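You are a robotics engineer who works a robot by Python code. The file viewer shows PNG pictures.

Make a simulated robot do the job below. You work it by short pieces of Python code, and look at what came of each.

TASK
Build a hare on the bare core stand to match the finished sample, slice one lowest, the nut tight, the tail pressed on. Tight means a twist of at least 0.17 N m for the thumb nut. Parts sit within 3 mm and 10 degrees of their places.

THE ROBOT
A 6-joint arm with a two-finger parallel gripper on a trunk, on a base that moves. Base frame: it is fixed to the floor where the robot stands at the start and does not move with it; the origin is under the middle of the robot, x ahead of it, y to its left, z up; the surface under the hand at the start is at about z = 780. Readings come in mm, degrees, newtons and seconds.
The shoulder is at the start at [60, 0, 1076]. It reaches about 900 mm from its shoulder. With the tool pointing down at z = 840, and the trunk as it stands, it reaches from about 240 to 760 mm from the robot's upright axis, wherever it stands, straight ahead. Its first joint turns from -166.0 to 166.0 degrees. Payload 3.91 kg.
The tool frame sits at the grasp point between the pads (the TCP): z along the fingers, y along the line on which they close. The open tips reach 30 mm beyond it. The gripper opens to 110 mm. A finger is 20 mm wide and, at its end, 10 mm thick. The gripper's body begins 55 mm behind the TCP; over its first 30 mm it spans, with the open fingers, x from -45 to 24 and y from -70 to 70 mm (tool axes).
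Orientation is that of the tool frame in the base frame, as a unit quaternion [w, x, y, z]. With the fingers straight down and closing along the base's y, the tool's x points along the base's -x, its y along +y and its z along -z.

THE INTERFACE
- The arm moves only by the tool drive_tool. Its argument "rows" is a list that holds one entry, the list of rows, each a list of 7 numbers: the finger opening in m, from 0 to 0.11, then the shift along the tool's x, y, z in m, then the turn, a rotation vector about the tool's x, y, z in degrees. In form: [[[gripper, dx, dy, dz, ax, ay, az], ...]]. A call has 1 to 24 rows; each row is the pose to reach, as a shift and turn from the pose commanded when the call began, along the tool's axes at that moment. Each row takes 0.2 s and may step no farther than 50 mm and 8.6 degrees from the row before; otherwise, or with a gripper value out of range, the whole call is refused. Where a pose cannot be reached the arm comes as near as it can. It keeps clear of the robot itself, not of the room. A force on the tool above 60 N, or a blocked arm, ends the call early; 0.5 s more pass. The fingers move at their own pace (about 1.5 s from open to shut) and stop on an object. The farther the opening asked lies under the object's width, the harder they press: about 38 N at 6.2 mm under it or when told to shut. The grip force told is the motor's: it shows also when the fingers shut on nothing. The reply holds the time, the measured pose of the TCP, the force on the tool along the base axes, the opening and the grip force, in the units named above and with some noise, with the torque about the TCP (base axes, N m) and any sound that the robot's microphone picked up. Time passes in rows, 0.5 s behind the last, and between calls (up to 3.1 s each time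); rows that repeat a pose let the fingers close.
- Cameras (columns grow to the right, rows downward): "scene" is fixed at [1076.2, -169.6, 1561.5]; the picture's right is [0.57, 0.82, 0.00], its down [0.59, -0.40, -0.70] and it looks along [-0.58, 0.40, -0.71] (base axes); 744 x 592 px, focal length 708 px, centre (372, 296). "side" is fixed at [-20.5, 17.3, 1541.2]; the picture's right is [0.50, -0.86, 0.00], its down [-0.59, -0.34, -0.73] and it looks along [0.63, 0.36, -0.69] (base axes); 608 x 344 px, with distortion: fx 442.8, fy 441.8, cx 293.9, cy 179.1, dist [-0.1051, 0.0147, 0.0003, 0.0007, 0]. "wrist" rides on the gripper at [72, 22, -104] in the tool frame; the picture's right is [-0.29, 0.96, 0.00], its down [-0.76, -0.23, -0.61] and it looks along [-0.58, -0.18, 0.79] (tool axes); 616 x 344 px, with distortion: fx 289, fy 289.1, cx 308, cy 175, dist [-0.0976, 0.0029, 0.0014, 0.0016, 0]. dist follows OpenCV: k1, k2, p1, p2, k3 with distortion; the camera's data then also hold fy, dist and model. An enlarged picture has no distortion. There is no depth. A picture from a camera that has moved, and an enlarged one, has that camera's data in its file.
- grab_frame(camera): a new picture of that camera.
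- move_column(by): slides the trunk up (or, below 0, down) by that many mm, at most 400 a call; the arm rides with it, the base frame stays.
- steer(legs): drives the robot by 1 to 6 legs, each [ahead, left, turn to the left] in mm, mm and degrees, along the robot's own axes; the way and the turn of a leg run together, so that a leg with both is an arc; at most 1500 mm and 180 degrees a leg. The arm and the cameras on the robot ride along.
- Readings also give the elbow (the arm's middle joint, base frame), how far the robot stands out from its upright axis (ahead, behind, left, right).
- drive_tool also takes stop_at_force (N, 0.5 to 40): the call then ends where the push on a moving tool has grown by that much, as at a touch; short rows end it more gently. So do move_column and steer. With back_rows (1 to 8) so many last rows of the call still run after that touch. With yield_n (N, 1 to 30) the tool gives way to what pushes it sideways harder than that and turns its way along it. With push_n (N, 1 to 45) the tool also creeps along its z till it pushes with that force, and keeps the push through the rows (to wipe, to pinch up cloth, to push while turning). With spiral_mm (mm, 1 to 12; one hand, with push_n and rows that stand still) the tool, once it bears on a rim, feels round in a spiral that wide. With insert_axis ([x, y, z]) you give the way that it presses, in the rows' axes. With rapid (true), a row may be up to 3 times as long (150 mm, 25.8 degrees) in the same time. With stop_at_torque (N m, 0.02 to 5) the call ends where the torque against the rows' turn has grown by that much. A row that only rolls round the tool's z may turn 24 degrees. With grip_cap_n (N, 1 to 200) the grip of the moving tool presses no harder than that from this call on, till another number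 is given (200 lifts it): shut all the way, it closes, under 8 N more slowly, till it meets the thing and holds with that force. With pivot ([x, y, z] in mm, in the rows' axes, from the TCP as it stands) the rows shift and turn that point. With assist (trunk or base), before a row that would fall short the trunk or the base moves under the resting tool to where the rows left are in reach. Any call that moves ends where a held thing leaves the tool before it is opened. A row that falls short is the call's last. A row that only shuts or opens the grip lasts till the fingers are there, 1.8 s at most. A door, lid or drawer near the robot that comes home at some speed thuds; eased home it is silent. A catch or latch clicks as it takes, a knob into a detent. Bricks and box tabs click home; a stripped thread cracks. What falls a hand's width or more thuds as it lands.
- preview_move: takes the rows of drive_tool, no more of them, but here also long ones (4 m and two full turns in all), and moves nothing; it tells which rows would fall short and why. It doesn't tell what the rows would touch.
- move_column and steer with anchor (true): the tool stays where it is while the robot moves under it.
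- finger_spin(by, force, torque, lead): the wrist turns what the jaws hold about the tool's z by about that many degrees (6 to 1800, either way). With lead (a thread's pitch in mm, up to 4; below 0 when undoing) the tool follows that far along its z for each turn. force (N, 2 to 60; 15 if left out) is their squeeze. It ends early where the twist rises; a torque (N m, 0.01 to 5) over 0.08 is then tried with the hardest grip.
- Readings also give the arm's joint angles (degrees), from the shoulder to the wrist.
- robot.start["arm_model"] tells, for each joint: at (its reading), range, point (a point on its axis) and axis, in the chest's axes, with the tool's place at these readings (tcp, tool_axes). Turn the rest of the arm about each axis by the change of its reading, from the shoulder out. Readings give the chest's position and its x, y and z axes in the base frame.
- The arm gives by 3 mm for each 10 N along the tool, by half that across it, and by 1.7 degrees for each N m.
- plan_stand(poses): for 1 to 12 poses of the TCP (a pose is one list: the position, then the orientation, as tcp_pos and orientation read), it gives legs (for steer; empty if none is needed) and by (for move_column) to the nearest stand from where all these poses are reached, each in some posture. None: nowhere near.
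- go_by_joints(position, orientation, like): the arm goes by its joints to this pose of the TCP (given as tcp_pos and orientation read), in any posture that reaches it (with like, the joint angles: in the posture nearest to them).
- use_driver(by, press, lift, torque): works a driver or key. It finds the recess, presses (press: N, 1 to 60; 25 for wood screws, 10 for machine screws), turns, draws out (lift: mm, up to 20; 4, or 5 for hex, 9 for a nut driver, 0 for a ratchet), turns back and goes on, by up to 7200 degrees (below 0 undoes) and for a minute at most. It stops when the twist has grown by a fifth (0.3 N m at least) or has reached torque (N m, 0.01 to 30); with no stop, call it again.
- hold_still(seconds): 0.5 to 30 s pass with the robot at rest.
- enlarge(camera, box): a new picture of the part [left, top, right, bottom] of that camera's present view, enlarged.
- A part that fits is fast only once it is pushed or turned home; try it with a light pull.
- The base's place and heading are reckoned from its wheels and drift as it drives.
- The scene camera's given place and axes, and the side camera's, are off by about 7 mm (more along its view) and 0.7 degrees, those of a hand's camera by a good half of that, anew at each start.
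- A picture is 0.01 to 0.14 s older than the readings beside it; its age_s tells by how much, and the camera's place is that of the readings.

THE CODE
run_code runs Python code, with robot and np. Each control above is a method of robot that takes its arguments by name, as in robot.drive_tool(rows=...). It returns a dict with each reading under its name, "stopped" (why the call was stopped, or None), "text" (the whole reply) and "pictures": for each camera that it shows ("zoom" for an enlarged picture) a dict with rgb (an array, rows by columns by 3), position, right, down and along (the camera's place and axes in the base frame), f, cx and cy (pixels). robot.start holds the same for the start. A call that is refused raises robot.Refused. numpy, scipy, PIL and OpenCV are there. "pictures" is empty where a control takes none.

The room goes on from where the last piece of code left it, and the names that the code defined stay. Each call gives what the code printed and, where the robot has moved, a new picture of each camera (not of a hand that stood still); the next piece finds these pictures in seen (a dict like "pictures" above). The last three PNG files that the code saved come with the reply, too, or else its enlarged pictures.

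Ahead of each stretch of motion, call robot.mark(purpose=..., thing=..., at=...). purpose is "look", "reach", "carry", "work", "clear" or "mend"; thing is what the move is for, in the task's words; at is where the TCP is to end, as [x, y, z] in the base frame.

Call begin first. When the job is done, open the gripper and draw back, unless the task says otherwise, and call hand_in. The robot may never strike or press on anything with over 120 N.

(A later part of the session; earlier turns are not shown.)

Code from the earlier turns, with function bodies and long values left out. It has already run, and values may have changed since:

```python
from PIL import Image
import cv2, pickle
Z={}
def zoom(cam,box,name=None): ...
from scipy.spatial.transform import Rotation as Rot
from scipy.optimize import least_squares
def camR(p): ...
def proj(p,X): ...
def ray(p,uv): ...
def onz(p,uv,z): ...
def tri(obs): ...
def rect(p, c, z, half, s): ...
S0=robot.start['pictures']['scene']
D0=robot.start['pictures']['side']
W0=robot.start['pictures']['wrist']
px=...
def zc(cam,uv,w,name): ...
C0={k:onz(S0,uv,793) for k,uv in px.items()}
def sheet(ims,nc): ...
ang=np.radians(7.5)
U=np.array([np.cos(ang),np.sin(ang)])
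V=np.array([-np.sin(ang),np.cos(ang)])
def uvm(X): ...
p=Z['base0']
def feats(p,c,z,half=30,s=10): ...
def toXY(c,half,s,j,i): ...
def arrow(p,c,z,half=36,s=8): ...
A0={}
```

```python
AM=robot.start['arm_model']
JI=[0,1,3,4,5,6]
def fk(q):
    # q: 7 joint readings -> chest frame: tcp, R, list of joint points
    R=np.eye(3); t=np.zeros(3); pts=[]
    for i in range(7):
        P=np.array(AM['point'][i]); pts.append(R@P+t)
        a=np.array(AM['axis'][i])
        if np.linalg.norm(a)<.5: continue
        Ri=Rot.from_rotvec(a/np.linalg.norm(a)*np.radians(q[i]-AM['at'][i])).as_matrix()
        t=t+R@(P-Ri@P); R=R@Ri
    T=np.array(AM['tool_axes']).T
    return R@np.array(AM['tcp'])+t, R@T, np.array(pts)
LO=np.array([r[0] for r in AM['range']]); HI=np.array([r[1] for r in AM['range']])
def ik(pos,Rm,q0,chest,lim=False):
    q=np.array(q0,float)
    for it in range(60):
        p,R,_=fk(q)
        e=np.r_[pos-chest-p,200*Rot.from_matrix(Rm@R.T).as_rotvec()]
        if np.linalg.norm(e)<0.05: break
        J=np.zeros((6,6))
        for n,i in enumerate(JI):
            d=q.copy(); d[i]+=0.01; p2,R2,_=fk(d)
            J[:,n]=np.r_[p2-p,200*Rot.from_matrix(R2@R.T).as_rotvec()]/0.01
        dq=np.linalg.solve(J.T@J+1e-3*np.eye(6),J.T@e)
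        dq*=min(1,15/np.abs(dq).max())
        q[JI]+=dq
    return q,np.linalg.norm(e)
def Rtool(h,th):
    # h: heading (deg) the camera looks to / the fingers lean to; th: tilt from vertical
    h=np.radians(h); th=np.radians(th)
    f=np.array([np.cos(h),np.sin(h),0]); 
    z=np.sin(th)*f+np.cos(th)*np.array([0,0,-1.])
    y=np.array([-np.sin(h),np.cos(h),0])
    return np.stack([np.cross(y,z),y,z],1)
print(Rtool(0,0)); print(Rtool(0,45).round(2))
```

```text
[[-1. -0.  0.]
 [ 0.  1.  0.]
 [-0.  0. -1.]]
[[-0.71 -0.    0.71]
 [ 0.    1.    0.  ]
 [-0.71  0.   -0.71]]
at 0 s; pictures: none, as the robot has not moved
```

```python
def Rlean(h,th): return Rtool(h+180,-th)   # fingers point toward heading h, camera on top
FR={1:-85,2:-173,3:123,4:-127,5:-57,6:-96,7:9,8:7,9:-86,10:-59,11:177,12:102,13:101,14:-149,15:168}
def tryik(pos,Rm,chest):
    out=[]
    for j7 in (-120,0,120):
        d=pos-chest; q0=[-np.degrees(np.arctan2(d[1],d[0]-60)),40,0,70,0,60,j7]
        q,e=ik(pos,Rm,q0,chest)
        q[6]=(q[6]+180)%360-180
        if e<0.2 and (q>=LO-1e-6).all() and (q<=HI+1e-6).all(): return q.round(0)
        out.append((round(e),q.round(0)))
    return ('X',min(out,key=lambda t:t[0]))
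chest=np.array([111,307,1076.])
np.set_printoptions(suppress=True,linewidth=160)
for k in range(1,16):
    for nm,h in (('B',FR[k]),('F',FR[k]+180)):
        th=45 if k<10 else 0
        R=Rlean(h,th); c=C0[k]+[4,-5,-5]
        print(k,nm,th,tryik(c-25*R[:,2],R,chest))
for nm,h in (('B',97.5),('F',-82.5)):
  for z in (805,985):
    R=Rlean(h,45); print('stand',nm,z,tryik(np.array([478,360,z])-25*R[:,2],R,chest))
```

```text
1 B 45 [-14.  70.   0.  69. -52.  62. -46.]
1 F 45 [20. 75.  0. 56. 41. 76. 44.]
2 B 45 ('X', (11, array([ 15.,  99.,   0.,   3., -17., 120., -24.])))
2 F 45 [ 31.  63.   0.  94. 117.  29.  31.]
3 B 45 [42. 75.  0. 58. 11. 91. 11.]
3 F 45 [  24.   60.    0.  120. -147.   45.   -0.]
4 B 45 [  1.  63.   0.  91. -40.  63. -23.]
4 F 45 [ 48.  60.   0. 106.  66.  49.  18.]
5 B 45 [-25.  72.   0.  66. -60.  54. -55.]
5 F 45 [ 4. 91.  0. 21. 35. 97. 49.]
6 B 45 [-51.  64.   0.  90. -25.  68. -15.]
6 F 45 [ -3.  60.   0. 125. 104.  46.  -7.]
7 B 45 [ 21.  67.   0.  79. 108.  22.  49.]
7 F 45 ('X', (92, array([  9., 109.,   0., -20., -13., 133., -21.])))
8 B 45 [ 25.  59.   0. 117. 146.  42.   3.]
8 F 45 [  8.  77.   0.  52. -11.  95. -12.]
9 B 45 [-26.  73.   0.  63. -44.  71. -43.]
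9 F 45 [ 9. 70.  0. 70. 50. 64. 44.]
10 B 0 [ -16.   60.    0.   77.   -0.   43. -105.]
10 F 0 [-16.  60.   0.  77.  -0.  43.  75.]
11 B 0 [-24.  72.   0.  49.   0.  59.  27.]
11 F 0 [ -24.   72.    0.   49.    0.   59. -153.]
12 B 0 [-32.  76.   0.  41.   0.  63. 110.]
12 F 0 [-32.  76.   0.  41.   0.  63. -70.]
13 B 0 [-38.  64.   0.  67.   0.  49. 117.]
13 F 0 [-38.  64.   0.  67.   0.  49. -63.]
14 B 0 [  3.  72.   0.  50.  -0.  58. -34.]
14 F 0 [  3.  72.   0.  50.  -0.  58. 146.]
15 B 0 [-51.  50.   0. 103.   0.  27.  63.]
15 F 0 [ -51.   50.    0.  103.    0.   27. -117.]
stand B 805 [ 18.  57.   0. 108.  53.  53.  17.]
stand B 985 [ 18.  27.   0. 110.  42.  72.  40.]
stand F 805 [-37.  57.   0. 106. -49.  55. -18.]
stand F 985 [-37.  28.   0. 108. -40.  74. -39.]
at 0 s; pictures: none, as the robot has not moved
```

```python
import time
# wrist views from the start, for the calibration
def wtiles(tag,boxes):
    for i,b in enumerate(boxes): zoom('wrist',b,f'{tag}_{i}')
wtiles('w0',[[410,0,616,115],[410,60,616,175]])
zoom('scene',[0,200,165,331],'grip0b')
robot.mark(purpose='reach',thing='slice one',at=[560,189,1056])
r=robot.steer(legs=[[111,307,0]])
print(r['text'])
```

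```text
time_s: 2.2
tcp_pos: [562.7, 190.9, 1054.9]
orientation: [-0.001, 0.0, 1.0, 0.0]
ft_force: [-0.4, -0.3, -0.1]
moment: [0.03, 0.0, 0.01]
opening: 109.9
finger_force: 0.0
joint angles: [17.0, 22.5, 0.0, 91.3, -0.1, 66.2, -16.9]
elbow: [278.9, 277.4, 1423.2]
trunk travel left (down, up): [-516.0, 74.0]
robot x, y, heading: [109.9, 307.5, 0.2]
stands out: [499.0, 296.0, 296.0, 296.0]
chest position: [112.7, 308.8, 1076.3]
chest axes: [[1.0, 0.0009, -0.0004], [-0.0009, 1.0, 0.0001], [0.0004, -0.0001, 1.0]]
at 2 s; pictures: scene, wrist, side, 044_zoom.png, 045_zoom.png, 046_zoom.png
```

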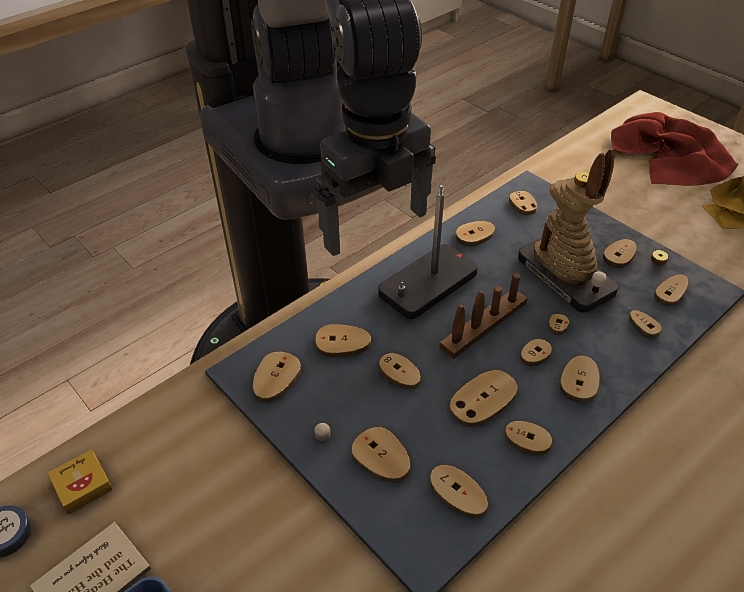

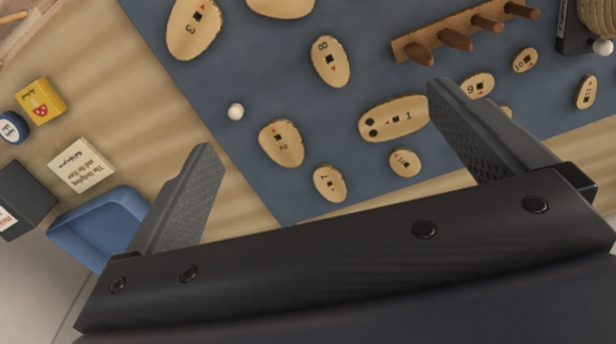

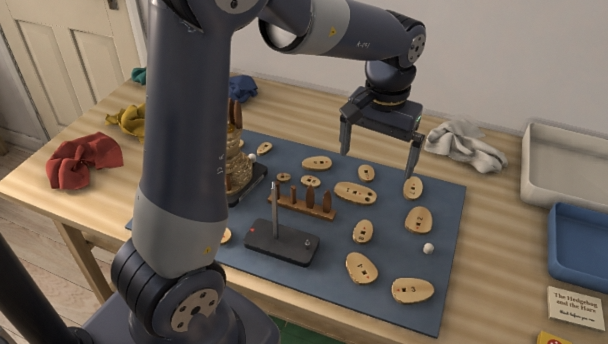

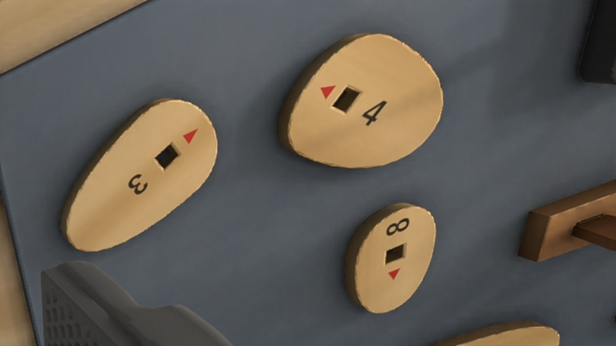

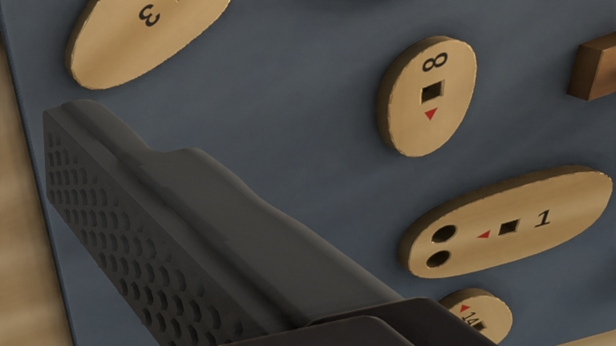

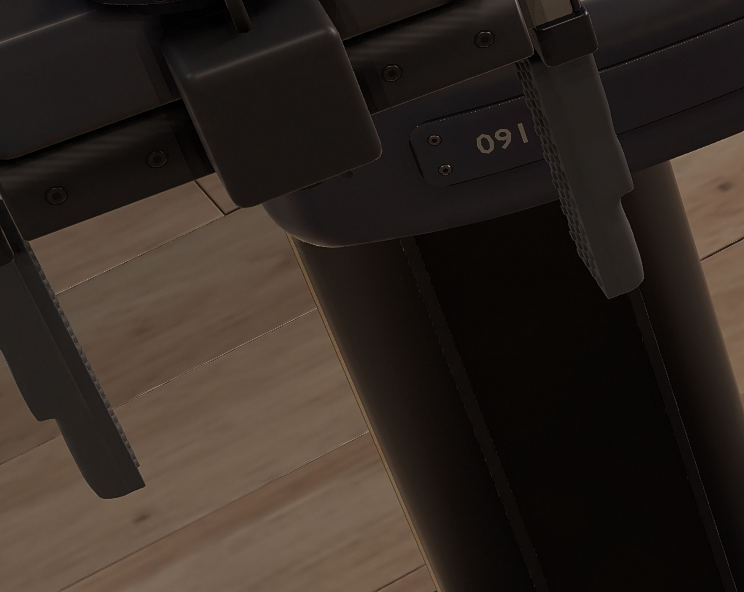

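```python
R1=r
print({a:b for a,b in seen['wrist'].items() if a!='rgb'})
def warrow(k,tag,guess,w=103):
    uv=proj(seen['wrist'],guess)
    if not(8<uv[0]<608 and 8<uv[1]<336): return None
    asp=344/616
    l=min(max(uv[0]-w/2,0),616-w); t=min(max(uv[1]-w*asp/2,0),344-w*asp)
    return zoom('wrist',[l,t,l+w,t+w*asp],f'{tag}_{k}')
ims=[]
for k in (1,2,3,7,8,9,10,11,14):
    g=A0[k][0][0]+[4,-6,0]
    p=warrow(k,'w1',g)
    if p is None: continue
    a=arrow(p,g,793,half=20); print(k,a, p['position'])
zoom('scene',[305,120,465,265],'grip1')
zoom('side',[320,70,440,185],'grip1s')
zoom('wrist',[400,60,600,200],'fing1')
```

```text
{'position': array([ 489.9,  214.5, 1160.5]), 'right': array([ 0.2909,  0.9568, -0.0018]), 'down': array([ 0.7611, -0.2303,  0.6064]), 'along': array([ 0.5797, -0.1778, -0.7952]), 'f': 289.0, 'cx': 308.0, 'cy': 175.0, 'fy': 289.1, 'dist': array([-0.0976,  0.0029,  0.0014,  0.0016,  0.    ]), 'model': 'radial', 'age_s': 0.042}
1 (array([701.10954745, 266.84038929, 793.        ]), np.float32(22.129482)) [ 489.9  214.5 1160.5]
2 (array([666.78910057, 108.27430321, 793.        ]), np.float32(22.302296)) [ 489.9  214.5 1160.5]
7 (array([798.58256734, 163.16737186, 793.        ]), np.float32(21.863682)) [ 489.9  214.5 1160.5]
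8 (array([605.04409633, 212.48940207, 793.        ]), np.float32(22.350172)) [ 489.9  214.5 1160.5]
9 (array([690.61324291, 398.12153217, 793.        ]), np.float32(22.037235)) [ 489.9  214.5 1160.5]
10 (array([666.43753833, 466.38246856, 793.        ]), np.float32(21.940891)) [ 489.9  214.5 1160.5]
11 (array([715.80875695, 565.60363396, 793.        ]), np.float32(21.53793)) [ 489.9  214.5 1160.5]
14 (array([761.04735798, 272.36226299, 793.        ]), np.float32(22.11285)) [ 489.9  214.5 1160.5]
at 2 s; pictures: 057_zoom.png, 058_zoom.png, 059_zoom.png
```

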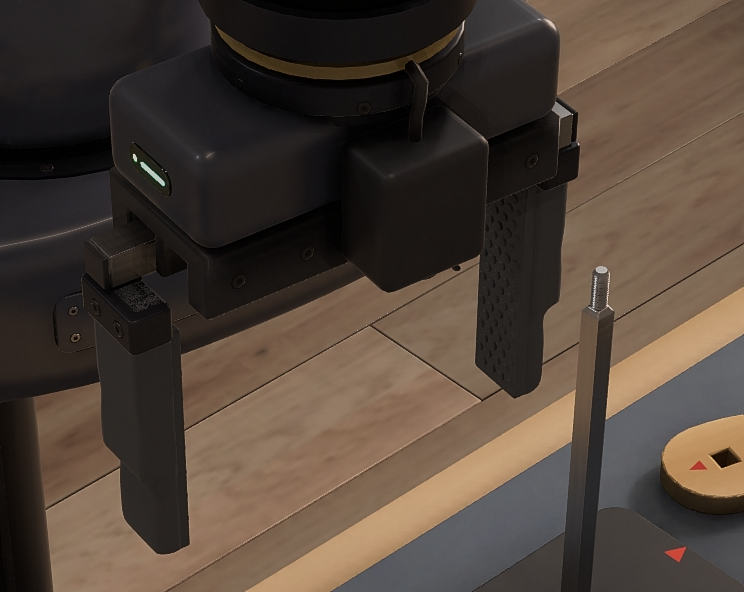

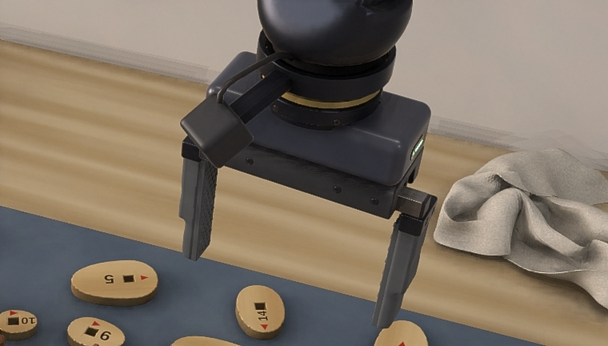

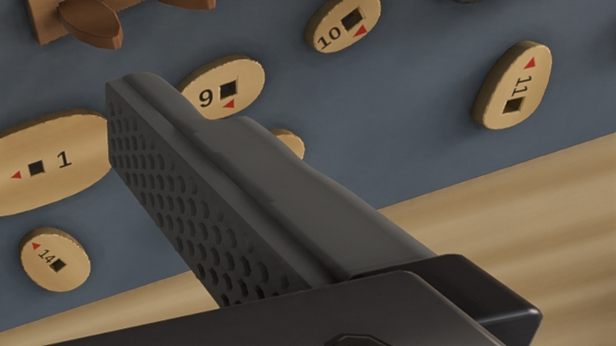

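```python
for i in range(5):
    r=robot.grab_frame(camera='wrist'); p=r['pictures']['wrist']
    print({k:v for k,v in r.items() if k in('time_s','tcp_pos','orientation','ft_force')}, p['position'],p['right'],p['along'])
print(r.keys()); print(r['text'])
zoom('scene',[385,175,509,273],'rod_top')
zoom('scene',[370,225,494,323],'stand')
zoom('scene',[425,265,549,363],'rack')
```

```text
{} [ 489.9  214.5 1160.5] [ 0.2909  0.9568 -0.0018] [ 0.5797 -0.1778 -0.7952]
{} [ 489.9  214.5 1160.5] [ 0.2909  0.9568 -0.0018] [ 0.5797 -0.1778 -0.7952]
{} [ 489.9  214.5 1160.5] [ 0.2909  0.9568 -0.0018] [ 0.5797 -0.1778 -0.7952]
{} [ 489.9  214.5 1160.5] [ 0.2909  0.9568 -0.0018] [ 0.5797 -0.1778 -0.7952]
{} [ 489.9  214.5 1160.5] [ 0.2909  0.9568 -0.0018] [ 0.5797 -0.1778 -0.7952]
dict_keys(['stopped', 'text', 'taken', 'pictures'])
taken
at 2 s; pictures: 065_zoom.png, 066_zoom.png, 067_zoom.png
```

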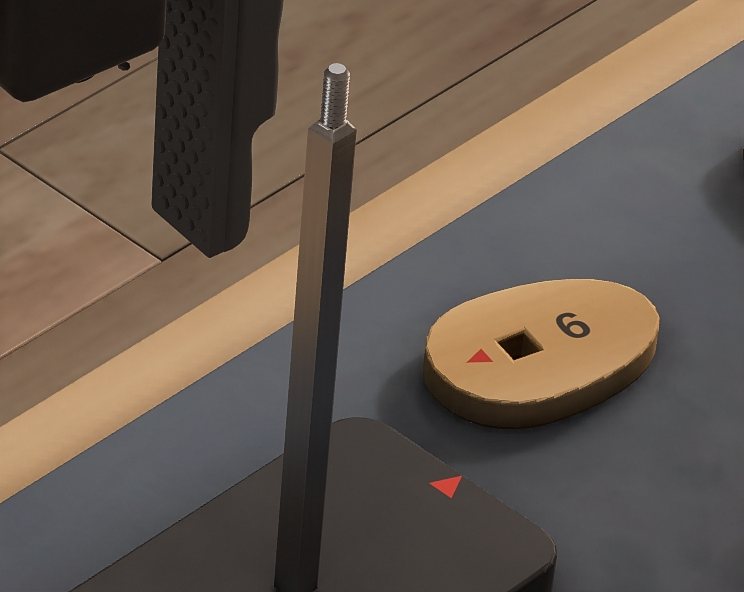

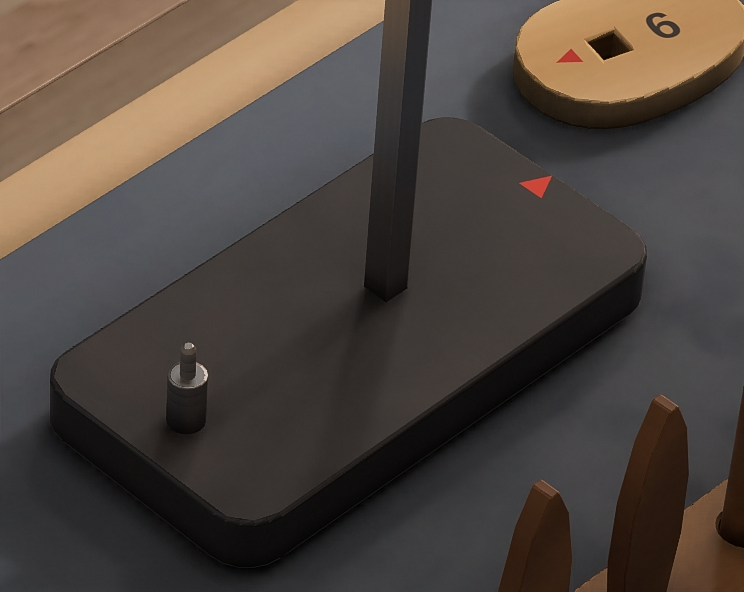

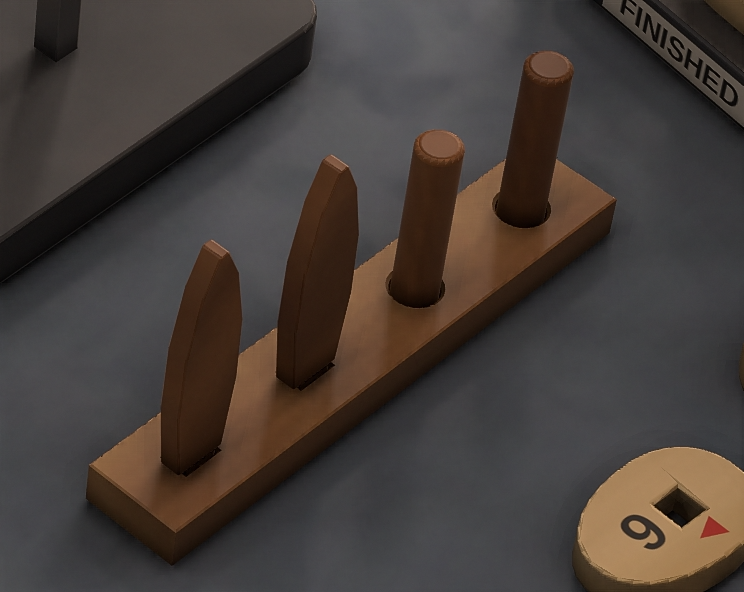

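```python
zoom('side',[240,170,341,227],'rod_top_s')
zoom('side',[232,212,333,269],'stand_s')
zoom('side',[325,78,426,135],'cam_s')
```

```text
at 2 s; pictures: 068_zoom.png, 069_zoom.png, 070_zoom.png
```

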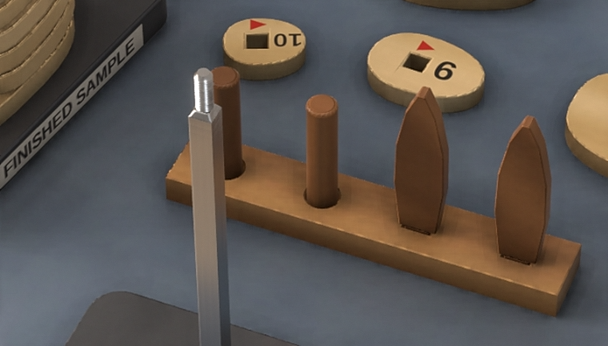

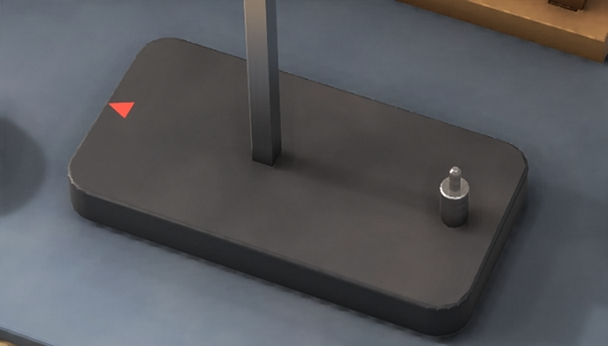

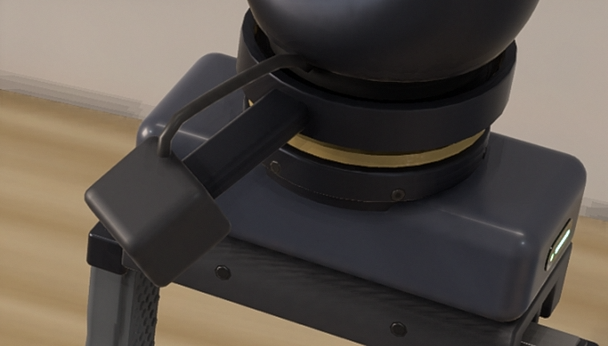

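```python
zoom('side',[330,122,431,179],'tips_s')
zoom('wrist',[390,60,493,117.5],'tipR')
zoom('wrist',[155,130,258,187.5],'tipL')
```

```text
at 2 s; pictures: 071_zoom.png, 072_zoom.png, 073_zoom.png
```

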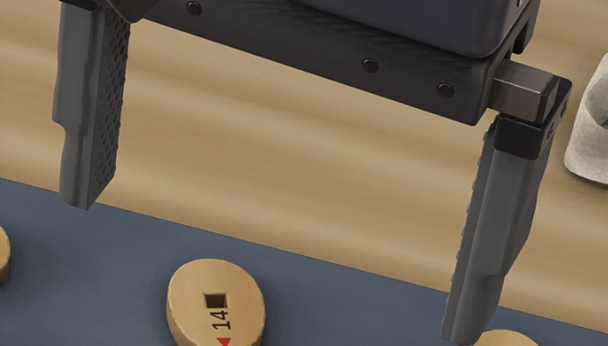

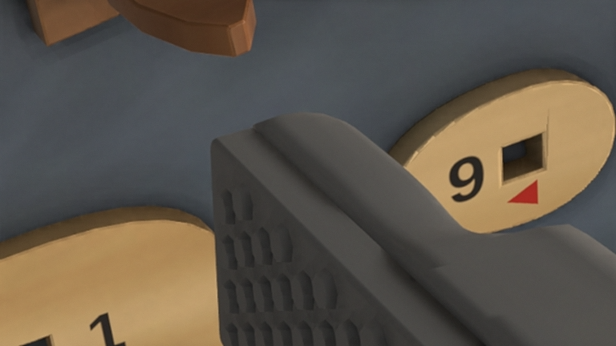

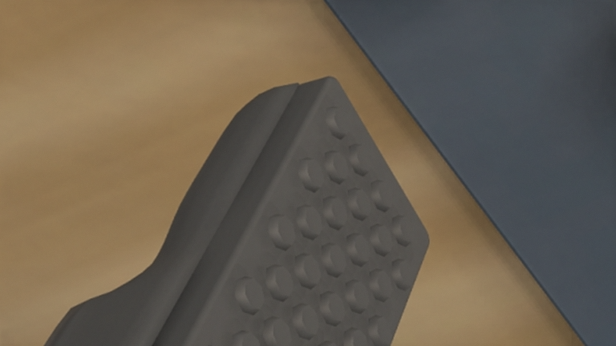

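```python
def q2R(q): return Rot.from_quat([q[1],q[2],q[3],q[0]]).as_matrix()
def R2q(R):
    q=Rot.from_matrix(R).as_quat(); return [float(q[3]),float(q[0]),float(q[1]),float(q[2])]
def nopic(p): return {a:b for a,b in p.items() if a!='rgb'}
POSE={}
def addpose(tag,r,wp): POSE[tag]=dict(p=np.array(r['tcp_pos']),R=q2R(r['orientation']),cp=np.array(wp['position']),cR=camR(wp),q=r['joint angles'])
addpose('w1',R1,Z['tipL'])
MR=(camR(W0)@np.diag([-1,1,-1.]))   # camera axes in tool axes (rows)
print(MR.round(4), (POSE['w1']['cR']@POSE['w1']['R']).round(4))
OBS=[]  # (cam,pose,pic,uv,point,sigma_mm)
def ob(cam,pose,p,uv,pt,s=0.25): OBS.append((cam,pose,nopic(p),np.array(uv,float),pt,s))
for k in range(1,16):
    a,b=A0[k]
    if a: ob('scene',None,Z[f'sc{k}'],proj(Z[f'sc{k}'],a[0]),('A',k),0.1)
    if b: ob('side',None,Z[f'sd{k}'],proj(Z[f'sd{k}'],b[0]),('A',k),0.15)
    if f'w1_{k}' in Z:
        a=arrow(Z[f'w1_{k}'],A0[k][0][0]+[4,-6,0],793,half=20)
        if a: ob('wrist','w1',Z[f'w1_{k}'],proj(Z[f'w1_{k}'],a[0]),('A',k),0.15)
T=lambda *x:('T',x)
ob('wrist','w1',Z['tipR'],(211,140),T(10,55,30),.7); ob('wrist','w1',Z['tipL'],(329,74),T(10,-55,30),.7); ob('wrist','w1',Z['tipL'],(431,240),T(-10,-55,30),.7)
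ob('scene','w1',Z['rod_top'],(152,207),T(10,55,30),.7); ob('scene','w1',Z['rod_top'],(210,258),T(-10,55,30),.7); ob('scene','w1',Z['grip1'],(188,545),T(-10,-55,30),.7)
ob('side','w1',Z['tips_s'],(87,211),T(10,55,30),.7); ob('side','w1',Z['tips_s'],(114,172),T(-10,55,30),.7); ob('side','w1',Z['tips_s'],(441,339),T(10,-55,30),.7)
for uv,s in (((118,285),(1,-2)),((188,273),(1,-1)),((424,229),(1,1)),((535,204),(1,2))): ob('wrist','w1',seen['wrist'],uv,('S',s),.3)
for uv,s in (((194,9),(1,1)),((370,65),(1,-1)),((445,89),(1,-2))): ob('side','w1',Z['tips_s'],uv,('S',s),.3)
for uv,s in (((239,281),(-1,-2)),((308,253),(-1,-1)),((532,160),(-1,2))): ob('scene','w1',Z['grip1'],uv,('S',s),.3)
W=lambda n:('W',n)
for n,a,b in (('rod',('rod_top',(337.5,68.5)),('rod_top_s',(203,72))),('legA',('rack',(549,65)),('rod_top_s',(225,75))),('legB',('rack',(440,144)),('rod_top_s',(321.5,104))),
              ('earA',('rack',(337,162)),('rod_top_s',(425,90))),('earB',('rack',(215.5,248)),('rod_top_s',(530,119))),('pin',('stand',(188.5,346)),('stand_s',(455.5,170))),
              ('sarrow',('stand',(537.5,185.5)),('stand_s',(123,108)))):
    ob('scene',None,Z[a[0]],a[1],W(n),.3); ob('side',None,Z[b[0]],b[1],W(n),.3)
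MP=np.array([73.,22.6,-105.4])
def fixcam(p,d):
    R=camR(p); R2=Rot.from_rotvec(np.radians(d[3:6])).as_matrix()@R
    o=dict(p); o['position']=np.asarray(p['position'])+R.T@d[:3]; o['right'],o['down'],o['along']=R2; return o
def toolpose(tag,d=np.zeros(6)):
    P=POSE[tag]; R=P['cR'].T@MR
    p=0.5*(P['p']+P['cp']-R@MP)
    return p+d[:3],Rot.from_rotvec(np.radians(d[3:])).as_matrix()@R
def wristcam(pic,p,R,dm):
    o=dict(pic); o['position']=p+R@MP; o['right'],o['down'],o['along']=MR@R.T
    return fixcam(o,dm)
CAL={}
def BA(verbose=True,sp=0.4,sr=0.1):
    names={}; x0=[]
    def add(n,v): names[n]=slice(len(x0),len(x0)+len(v)); x0.extend(CAL.get(n,v))
    for c in ('scene','side','wrist'): add(c,[0]*6)
    add('zt',[793]); add('scr',[24,26,52,-63])
    for o in OBS:
        if o[1] and ('P',o[1]) not in names: add(('P',o[1]),[0]*6)
        if o[4] not in names:
            if o[4][0]=='A': add(o[4],list(onz(o[2],o[3],793)[:2]))
            if o[4][0]=='W': add(o[4],list(tri([(b[2],b[3]) for b in OBS if b[4]==o[4]])[0]))
    rays=[camR(o[2])@ray(o[2],o[3]) for o in OBS]
    base={o[0]:o[2] for o in OBS if o[0]!='wrist'}
    def res(x,raw=False):
        g=lambda n:x[names[n]]
        cams={c:fixcam(base[c],g(c)) for c in base}
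        cams={c:(v['position'],np.array([v['right'],v['down'],v['along']])) for c,v in cams.items()}
        tp={n[1]:toolpose(n[1],g(n)) for n in names if n[0]=='P'}
        dm=g('wrist'); Rm=Rot.from_rotvec(np.radians(dm[3:])).as_matrix()@MR; pm=MP+MR.T@dm[:3]
        out=[]
        for o,d in zip(OBS,rays):
            if o[0]=='wrist': p,R=tp[o[1]]; cp,cR=p+R@pm,Rm@R.T
            else: cp,cR=cams[o[0]]
            t=o[4]
            if t[0]=='A': X=np.r_[g(t),g('zt')]
            elif t[0]=='W': X=g(t)
            else:
                if t[0]=='T': L=np.array(t[1],float)
                else: s=g('scr'); L=np.array([t[1][0]*s[0],np.sign(t[1][1])*s[abs(t[1][1])],s[3]])
                X=tp[o[1]][0]+tp[o[1]][1]@L
            c=cR@(X-cp); e=(c/np.linalg.norm(c)-d)*np.linalg.norm(c)
            out.append(e/(1 if raw else o[5]))
        if raw: return np.array(out)
        out=[np.concatenate(out)]
        for c in ('scene','side'): out.append(g(c)/[5,5,8,.5,.5,.5])
        out.append(g('wrist')/[3,3,4,.3,.3,.3])
        for n in names:
            if n[0]=='P': out.append(g(n)/[sp,sp,sp,sr,sr,sr])
        out.append(np.array(EXTRA(g)))
        return np.concatenate(out)
    s=least_squares(res,np.array(x0,float),loss='soft_l1',f_scale=2.0)
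    cov=np.linalg.pinv(s.jac.T@s.jac); sd=np.sqrt(np.diag(cov))
    for n in names: CAL[n]=list(s.x[names[n]])
    e=np.linalg.norm(res(s.x,True),axis=1)
    if verbose:
        for n in names:
            if verbose>1 or n[0]!='A': print(n,np.round(CAL[n],2),sd[names[n]].round(2))
    print('rms',np.sqrt((e**2).mean()).round(3),'worst',[(o[0],o[1],o[4],round(v,2)) for v,o in sorted(zip(e.tolist(),OBS),key=lambda t:-t[0]/t[1][5])[:6]])
EXTRA=lambda g:[0.]
BA(2)
```

```text
[[-0.2897  0.9571  0.0004]
 [-0.7592 -0.2296 -0.609 ]
 [-0.5828 -0.1767  0.7931]] [[-0.2909  0.9567  0.0012]
 [-0.7599 -0.2303 -0.6079]
 [-0.5813 -0.1778  0.794 ]]
scene [ 6.11  3.41  9.46  0.08  0.38 -0.01] [1.87 0.77 3.59 0.03 0.12 0.11]
side [ 3.11 -0.83 15.08 -0.2   0.25  0.08] [1.76 0.75 3.41 0.03 0.12 0.11]
wrist [-4.78  1.44  9.85 -0.07  0.   -0.12] [0.25 0.34 0.67 0.1  0.11 0.12]
zt [799.98] [1.23]
scr [ 23.17  24.9   45.32 -62.86] [0.33 0.2  0.29 0.52]
('A', 1) [698.57 257.77] [0.8 0.7]
('P', 'w1') [-0.05 -0.02  0.04 -0.02 -0.02 -0.05] [0.4  0.4  0.4  0.08 0.09 0.1 ]
('A', 2) [665.06 105.29] [0.69 0.67]
('A', 3) [494.79  84.8 ] [0.6 0.7]
('A', 4) [493.43 147.88] [0.56 0.55]
('A', 5) [760.39 376.7 ] [1.13 1.15]
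('A', 6) [433.42 454.88] [1.05 1.34]
('A', 7) [791.92 157.85] [1.13 0.8 ]
('A', 8) [605.98 205.62] [0.52 0.51]
('A', 9) [688.85 384.16] [0.92 1.09]
('A', 10) [665.79 450.  ] [0.98 1.34]
('A', 11) [713.67 545.54] [1.27 1.78]
('A', 12) [704.09 643.46] [1.47 2.22]
('A', 13) [601.83 647.61] [1.35 2.18]
('A', 14) [756.15 262.93] [1.01 0.81]
('A', 15) [412.63 587.5 ] [1.37 1.92]
('W', 'rod') [482.67 352.97 969.81] [0.78 0.89 0.7 ]
('W', 'legA') [589.03 415.15 851.44] [0.83 1.16 1.08]
('W', 'legB') [594.1  376.54 851.01] [0.76 1.01 1.08]
('W', 'earA') [600.01 337.07 872.42] [0.7  0.86 1.  ]
('W', 'earB') [605.4  297.56 872.65] [0.64 0.73 0.99]
('W', 'pin') [492.05 283.39 832.85] [0.67 0.71 1.15]
('W', 'sarrow') [474.95 408.66 807.79] [0.9  1.16 1.26]
rms 0.24 worst [('scene', 'w1', ('T', (-10, -55, 30)), 0.91), ('side', 'w1', ('T', (-10, 55, 30)), 0.9), ('scene', 'w1', ('T', (10, 55, 30)), 0.73), ('side', 'w1', ('S', (1, -2)), 0.31), ('side', 'w1', ('T', (10, -55, 30)), 0.66), ('side', None, ('A', 14), 0.14)]
at 2 s; pictures: none, as the robot has not moved
```

```python
def cal(p,cam,tag=None):
    if cam=='wrist':
        P,R=toolpose(tag,np.array(CAL.get(('P',tag),[0]*6))); return wristcam(p,P,R,np.array(CAL['wrist']))
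    return fixcam(p,np.array(CAL[cam]))
def boxedges(c,h,Rb=np.eye(3)):
    E=[]; c=np.array(c,float); h=np.array(h,float)
    for a in range(3):
        for s1 in(-1,1):
            for s2 in(-1,1):
                v=np.zeros(3); v[(a+1)%3]=s1; v[(a+2)%3]=s2; e=np.zeros(3); e[a]=1
                E.append([c+Rb@((v-e)*h),c+Rb@((v+e)*h)])
    return E
def circ(c,r,n=40): return np.array([[c[0]+r*np.cos(t),c[1]+r*np.sin(t),c[2]] for t in np.linspace(0,2*np.pi,n)])
def draw(p,lines,sc=2,col=(0,255,0),im=None,gain=1.0):
    if im is None: im=cv2.resize(np.clip(p['rgb']*gain,0,255).astype(np.uint8),None,fx=sc,fy=sc,interpolation=cv2.INTER_CUBIC)
    for L in lines:
        uv=(proj(p,np.array(L))+0.5)*sc-0.5
        cv2.polylines(im,[np.round(uv*16).astype(np.int32)],False,col,1,cv2.LINE_AA,4)
    return im
P1,Rt1=toolpose('w1',np.array(CAL[('P','w1')]))
camc=MP+MR.T@np.array(CAL['wrist'][:3]); print('cam in tool',camc)
GB=[((0,0,-62.5),(24,58,7.5),np.eye(3)),((0,0,-85),(27,62,15),np.eye(3)),((-35,0,-75),(12,20,20),np.eye(3)),(camc-MR[2]*13,(14,14,12),MR.T)]
L=[]
for b in GB: L+=boxedges(*b)
L+=[circ((0,0,-100),33),circ((0,0,-120),40),circ((0,0,-135),40)]
L=[np.array(l)@Rt1.T+P1 for l in L]
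Image.fromarray(draw(cal(Z['grip1'],'scene'),L,gain=1.8)).save('o1.png')
Image.fromarray(draw(cal(Z['cam_s'],'side'),L,gain=1.5)).save('o2.png')
Image.fromarray(draw(cal(Z['grip1s'],'side'),L,gain=1.5)).save('o3.png')
```

```text
cam in tool [ 67.54709158  15.95527005 -98.46721281]
at 2 s; pictures: o1.png, o2.png, o3.png
```

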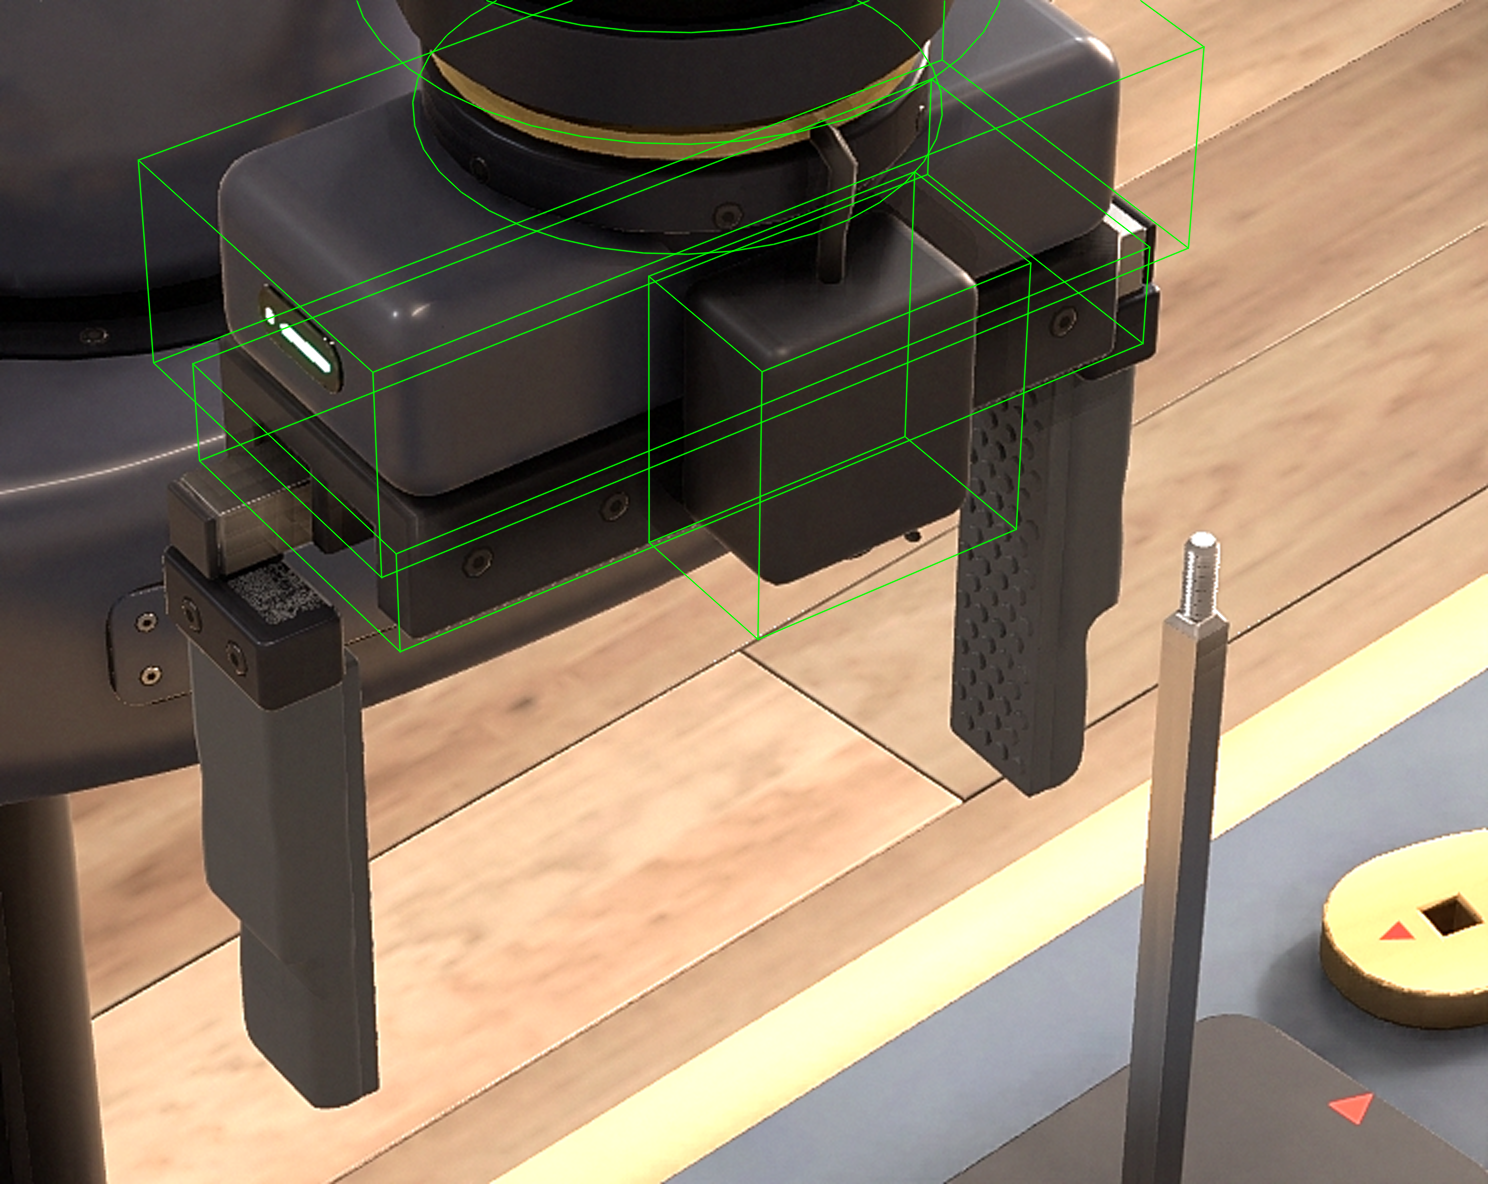

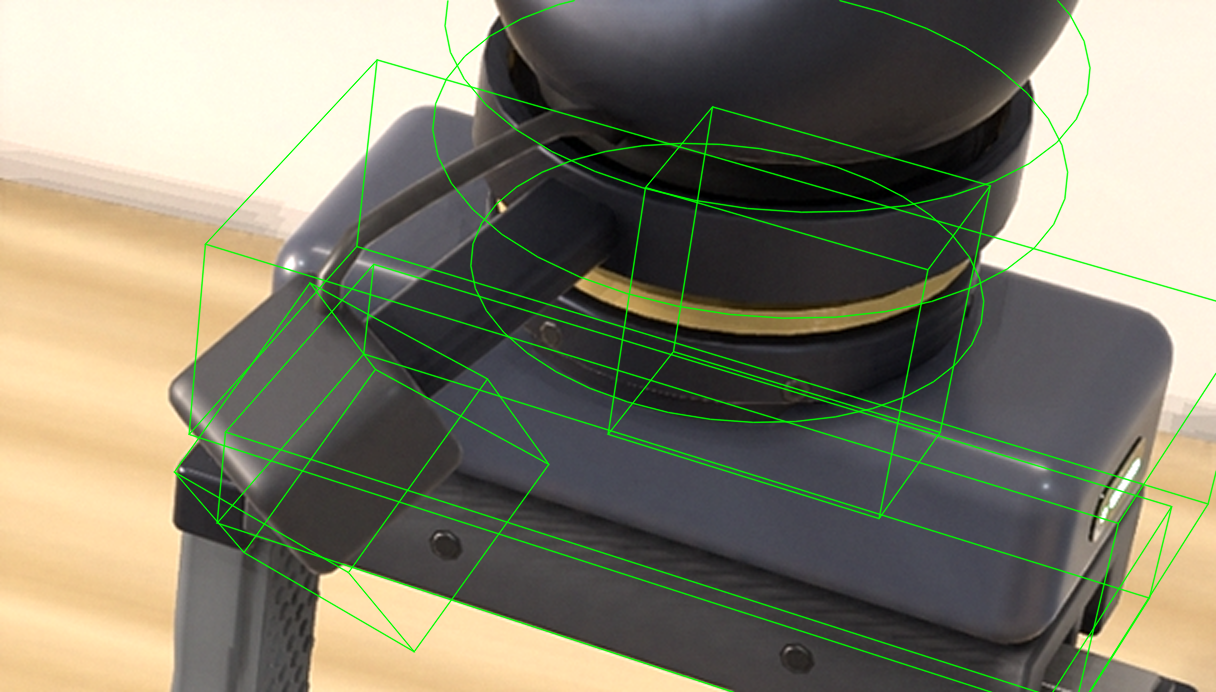

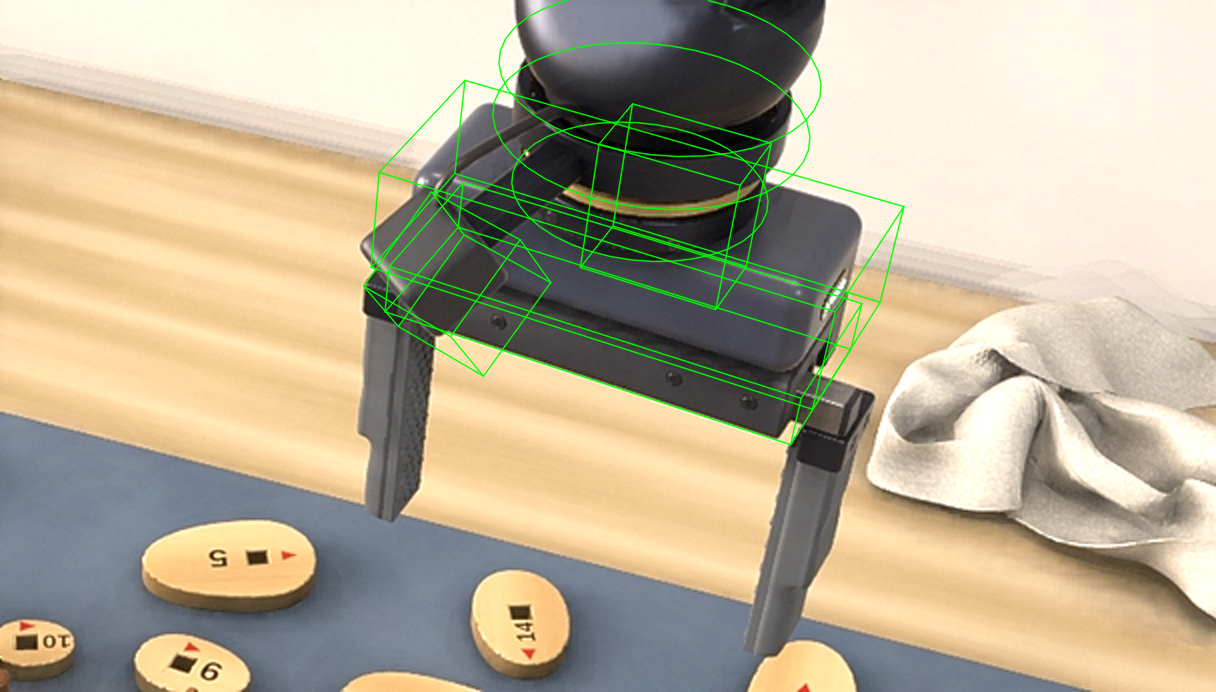

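```python
from scipy import ndimage as ndi
def outline(k):
    zt=CAL['zt'][0]; p=cal(Z[f'sc{k}'],'scene'); c=onz(p,proj(Z[f'sc{k}'],C0[k]),zt)
    half,s=60,8
    im=rect(p,c,zt,half,s).astype(np.float32); g=cv2.GaussianBlur(im[...,0],(0,0),1.5)
    n=g.shape[0]; ref=np.percentile(g[n//2-100:n//2+100,n//2-100:n//2+100],70)
    m=(g>0.68*ref)&(im[...,0]>1.25*im[...,2])
    m=ndi.binary_closing(m,iterations=2)
    lab,nl=ndi.label(ndi.binary_fill_holes(m))
    ids=lab[n//2-40:n//2+40,n//2-40:n//2+40].ravel(); i=np.bincount(ids[ids>0]).argmax()
    m=ndi.binary_opening(lab==i,iterations=4).astype(np.uint8)
    cs=cv2.findContours(m,cv2.RETR_EXTERNAL,cv2.CHAIN_APPROX_NONE)[0]
    hull=cv2.convexHull(max(cs,key=len)); m=np.zeros_like(m); cv2.fillPoly(m,[hull],1)
    ii,jj=np.nonzero(m); XY=toXY(c,half,s,jj,ii).T
    mu=XY.mean(0); w,v=np.linalg.eigh(np.cov((XY-mu).T)); a=v[:,1]
    if a@[np.cos(np.radians(FR[k])),np.sin(np.radians(FR[k]))]<0: a=-a
    b=np.array([-a[1],a[0]]); x=(XY-mu)@a; y=(XY-mu)@b
    xs=np.arange(np.ceil(x.min()),x.max(),1.); wd=np.array([np.ptp(y[abs(x-t)<.3]) if (abs(x-t)<.3).any() else 0 for t in xs])
    i=wd.argmax(); sel=(wd>wd.max()-1.2); pf=np.polyfit(xs[sel],wd[sel],2); xw=-pf[1]/2/pf[0]
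    # hole: dark square on the axis
    dk=ndi.binary_opening(g<0.3*ref,iterations=12)&(m>0); lab,nl=ndi.label(dk); hs=[]
    for t in range(1,nl+1):
        i2,j2=np.nonzero(lab==t); hs.append((toXY(c,half,s,j2.mean(),i2.mean()),len(i2)/s/s))
    hs=[h for h in hs if h[1]>35]; h=min(hs,key=lambda h:abs((h[0]-mu)@b))[0]; xh=(h-mu)@a
    ar=np.array(CAL[('A',k)])-mu
    return dict(mu=mu,ang=np.degrees(np.arctan2(a[1],a[0])),xh=xh,yh=(h-mu)@b,xw=xw,w=wd.max(),front=x.max(),back=x.min(),ar=(ar@a,ar@b),xs=xs,wd=wd,a=a,b=b)
SL={k:outline(k) for k in range(1,16)}
for k,s in SL.items(): print(k,s['mu'].round(1),'ang %.1f  w %.1f  front %.1f back %.1f widest %.1f (from hole)  yh %.1f arrow %.1f %.1f'%(s['ang'],s['w'],s['front']-s['xh'],s['back']-s['xh'],s['xw']-s['xh'],s['yh'],s['ar'][0]-s['xh'],s['ar'][1]))
S4=Z['s1']; 
pz=robot.start['pictures']['side']
def sd(uv): return (cal(pz,'side'),np.array(uv,float))
def z4(u,v): return ((u+.5)*(100/608)*1.0,v)
print('sample nut',tri([(cal(S4,'scene'),(445,222)),(cal(pz,'side'),(229.5,127.5))]))
print('sample tail',tri([(cal(Z['s2'],'scene'),(564,380)),(cal(Z['s3'],'side'),(401,46))]))
print('ear near',tri([(cal(S4,'scene'),(551,82)),(cal(pz,'side'),(238,99.5))]))
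print('ear far',tri([(cal(S4,'scene'),(611,57)),(cal(pz,'side'),(231,97))]))
print('sample arrow',onz(cal(Z['s3'],'side'),(213,273),807.8))
```

```text
1 [697.8 268.9] ang -84.7  w 57.2  front 50.7 back -49.9 widest -0.2 (from hole)  yh 0.2 arrow 11.5 -0.3
2 [692.  109.1] ang -171.6  w 57.2  front 22.8 back -56.0 widest -3.0 (from hole)  yh 0.1 arrow 12.8 -0.2
3 [510.7  61.8] ang 123.5  w 56.2  front 22.8 back -58.0 widest 1.2 (from hole)  yh -0.2 arrow 12.9 0.6
4 [508.6 168.6] ang -125.2  w 53.1  front 23.6 back -54.2 widest -2.9 (from hole)  yh 1.0 arrow 12.5 -0.4
5 [747.8 395.4] ang -56.1  w 49.2  front 23.8 back -50.2 widest -3.3 (from hole)  yh -0.2 arrow 11.0 0.1
6 [436.5 474.2] ang -98.1  w 45.3  front 25.0 back -42.5 widest -2.2 (from hole)  yh 0.2 arrow 11.9 -0.3
7 [783.8 155.9] ang 11.3  w 43.4  front 43.3 back -34.5 widest 0.9 (from hole)  yh -0.1 arrow 12.2 0.4
8 [599.2 204. ] ang 10.6  w 39.4  front 38.2 back -26.7 widest 1.1 (from hole)  yh -0.4 arrow 12.0 0.3
9 [680.1 378.6] ang -84.6  w 33.4  front 28.3 back -19.9 widest 0.8 (from hole)  yh 0.2 arrow -1.2 9.2
10 [659.7 442. ] ang -58.7  w 27.5  front 19.2 back -14.4 widest 0.4 (from hole)  yh 0.0 arrow -1.7 9.4
11 [730.2 544.4] ang 177.8  w 29.4  front 35.5 back -14.6 widest 2.6 (from hole)  yh 0.6 arrow 25.6 -0.5
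12 [706.4 632.8] ang 101.9  w 35.5  front 52.6 back -17.4 widest 4.0 (from hole)  yh -0.1 arrow 26.2 0.1
13 [605.4 632.1] ang 102.2  w 41.2  front 44.7 back -21.2 widest 3.1 (from hole)  yh -0.3 arrow 26.1 0.2
14 [776.3 274.5] ang -149.3  w 39.3  front 31.4 back -26.6 widest 0.3 (from hole)  yh 1.3 arrow 25.3 -0.3
15 [421.9 594.6] ang 165.1  w 39.0  front 20.0 back -34.8 widest -2.2 (from hole)  yh 0.4 arrow 0.5 9.2
sample nut (array([578.62711951, 525.93553189, 970.01246946]), [1.4459224971343758, 1.4459224971344093])
sample tail (array([648.50516532, 525.19072323, 833.34840619]), [0.2530777195958208, 0.25307771959597086])
ear near (array([ 604.66049982,  515.34791004, 1027.92900909]), [0.04527655126771532, 0.045276551267649685])
ear far (array([ 605.17929866,  533.65488024, 1027.76302018]), [0.1570307441070115, 0.1570307441068705])
sample arrow [522.50511608 529.56120373 807.8       ]
at 2 s; pictures: none, as the robot has not moved
```

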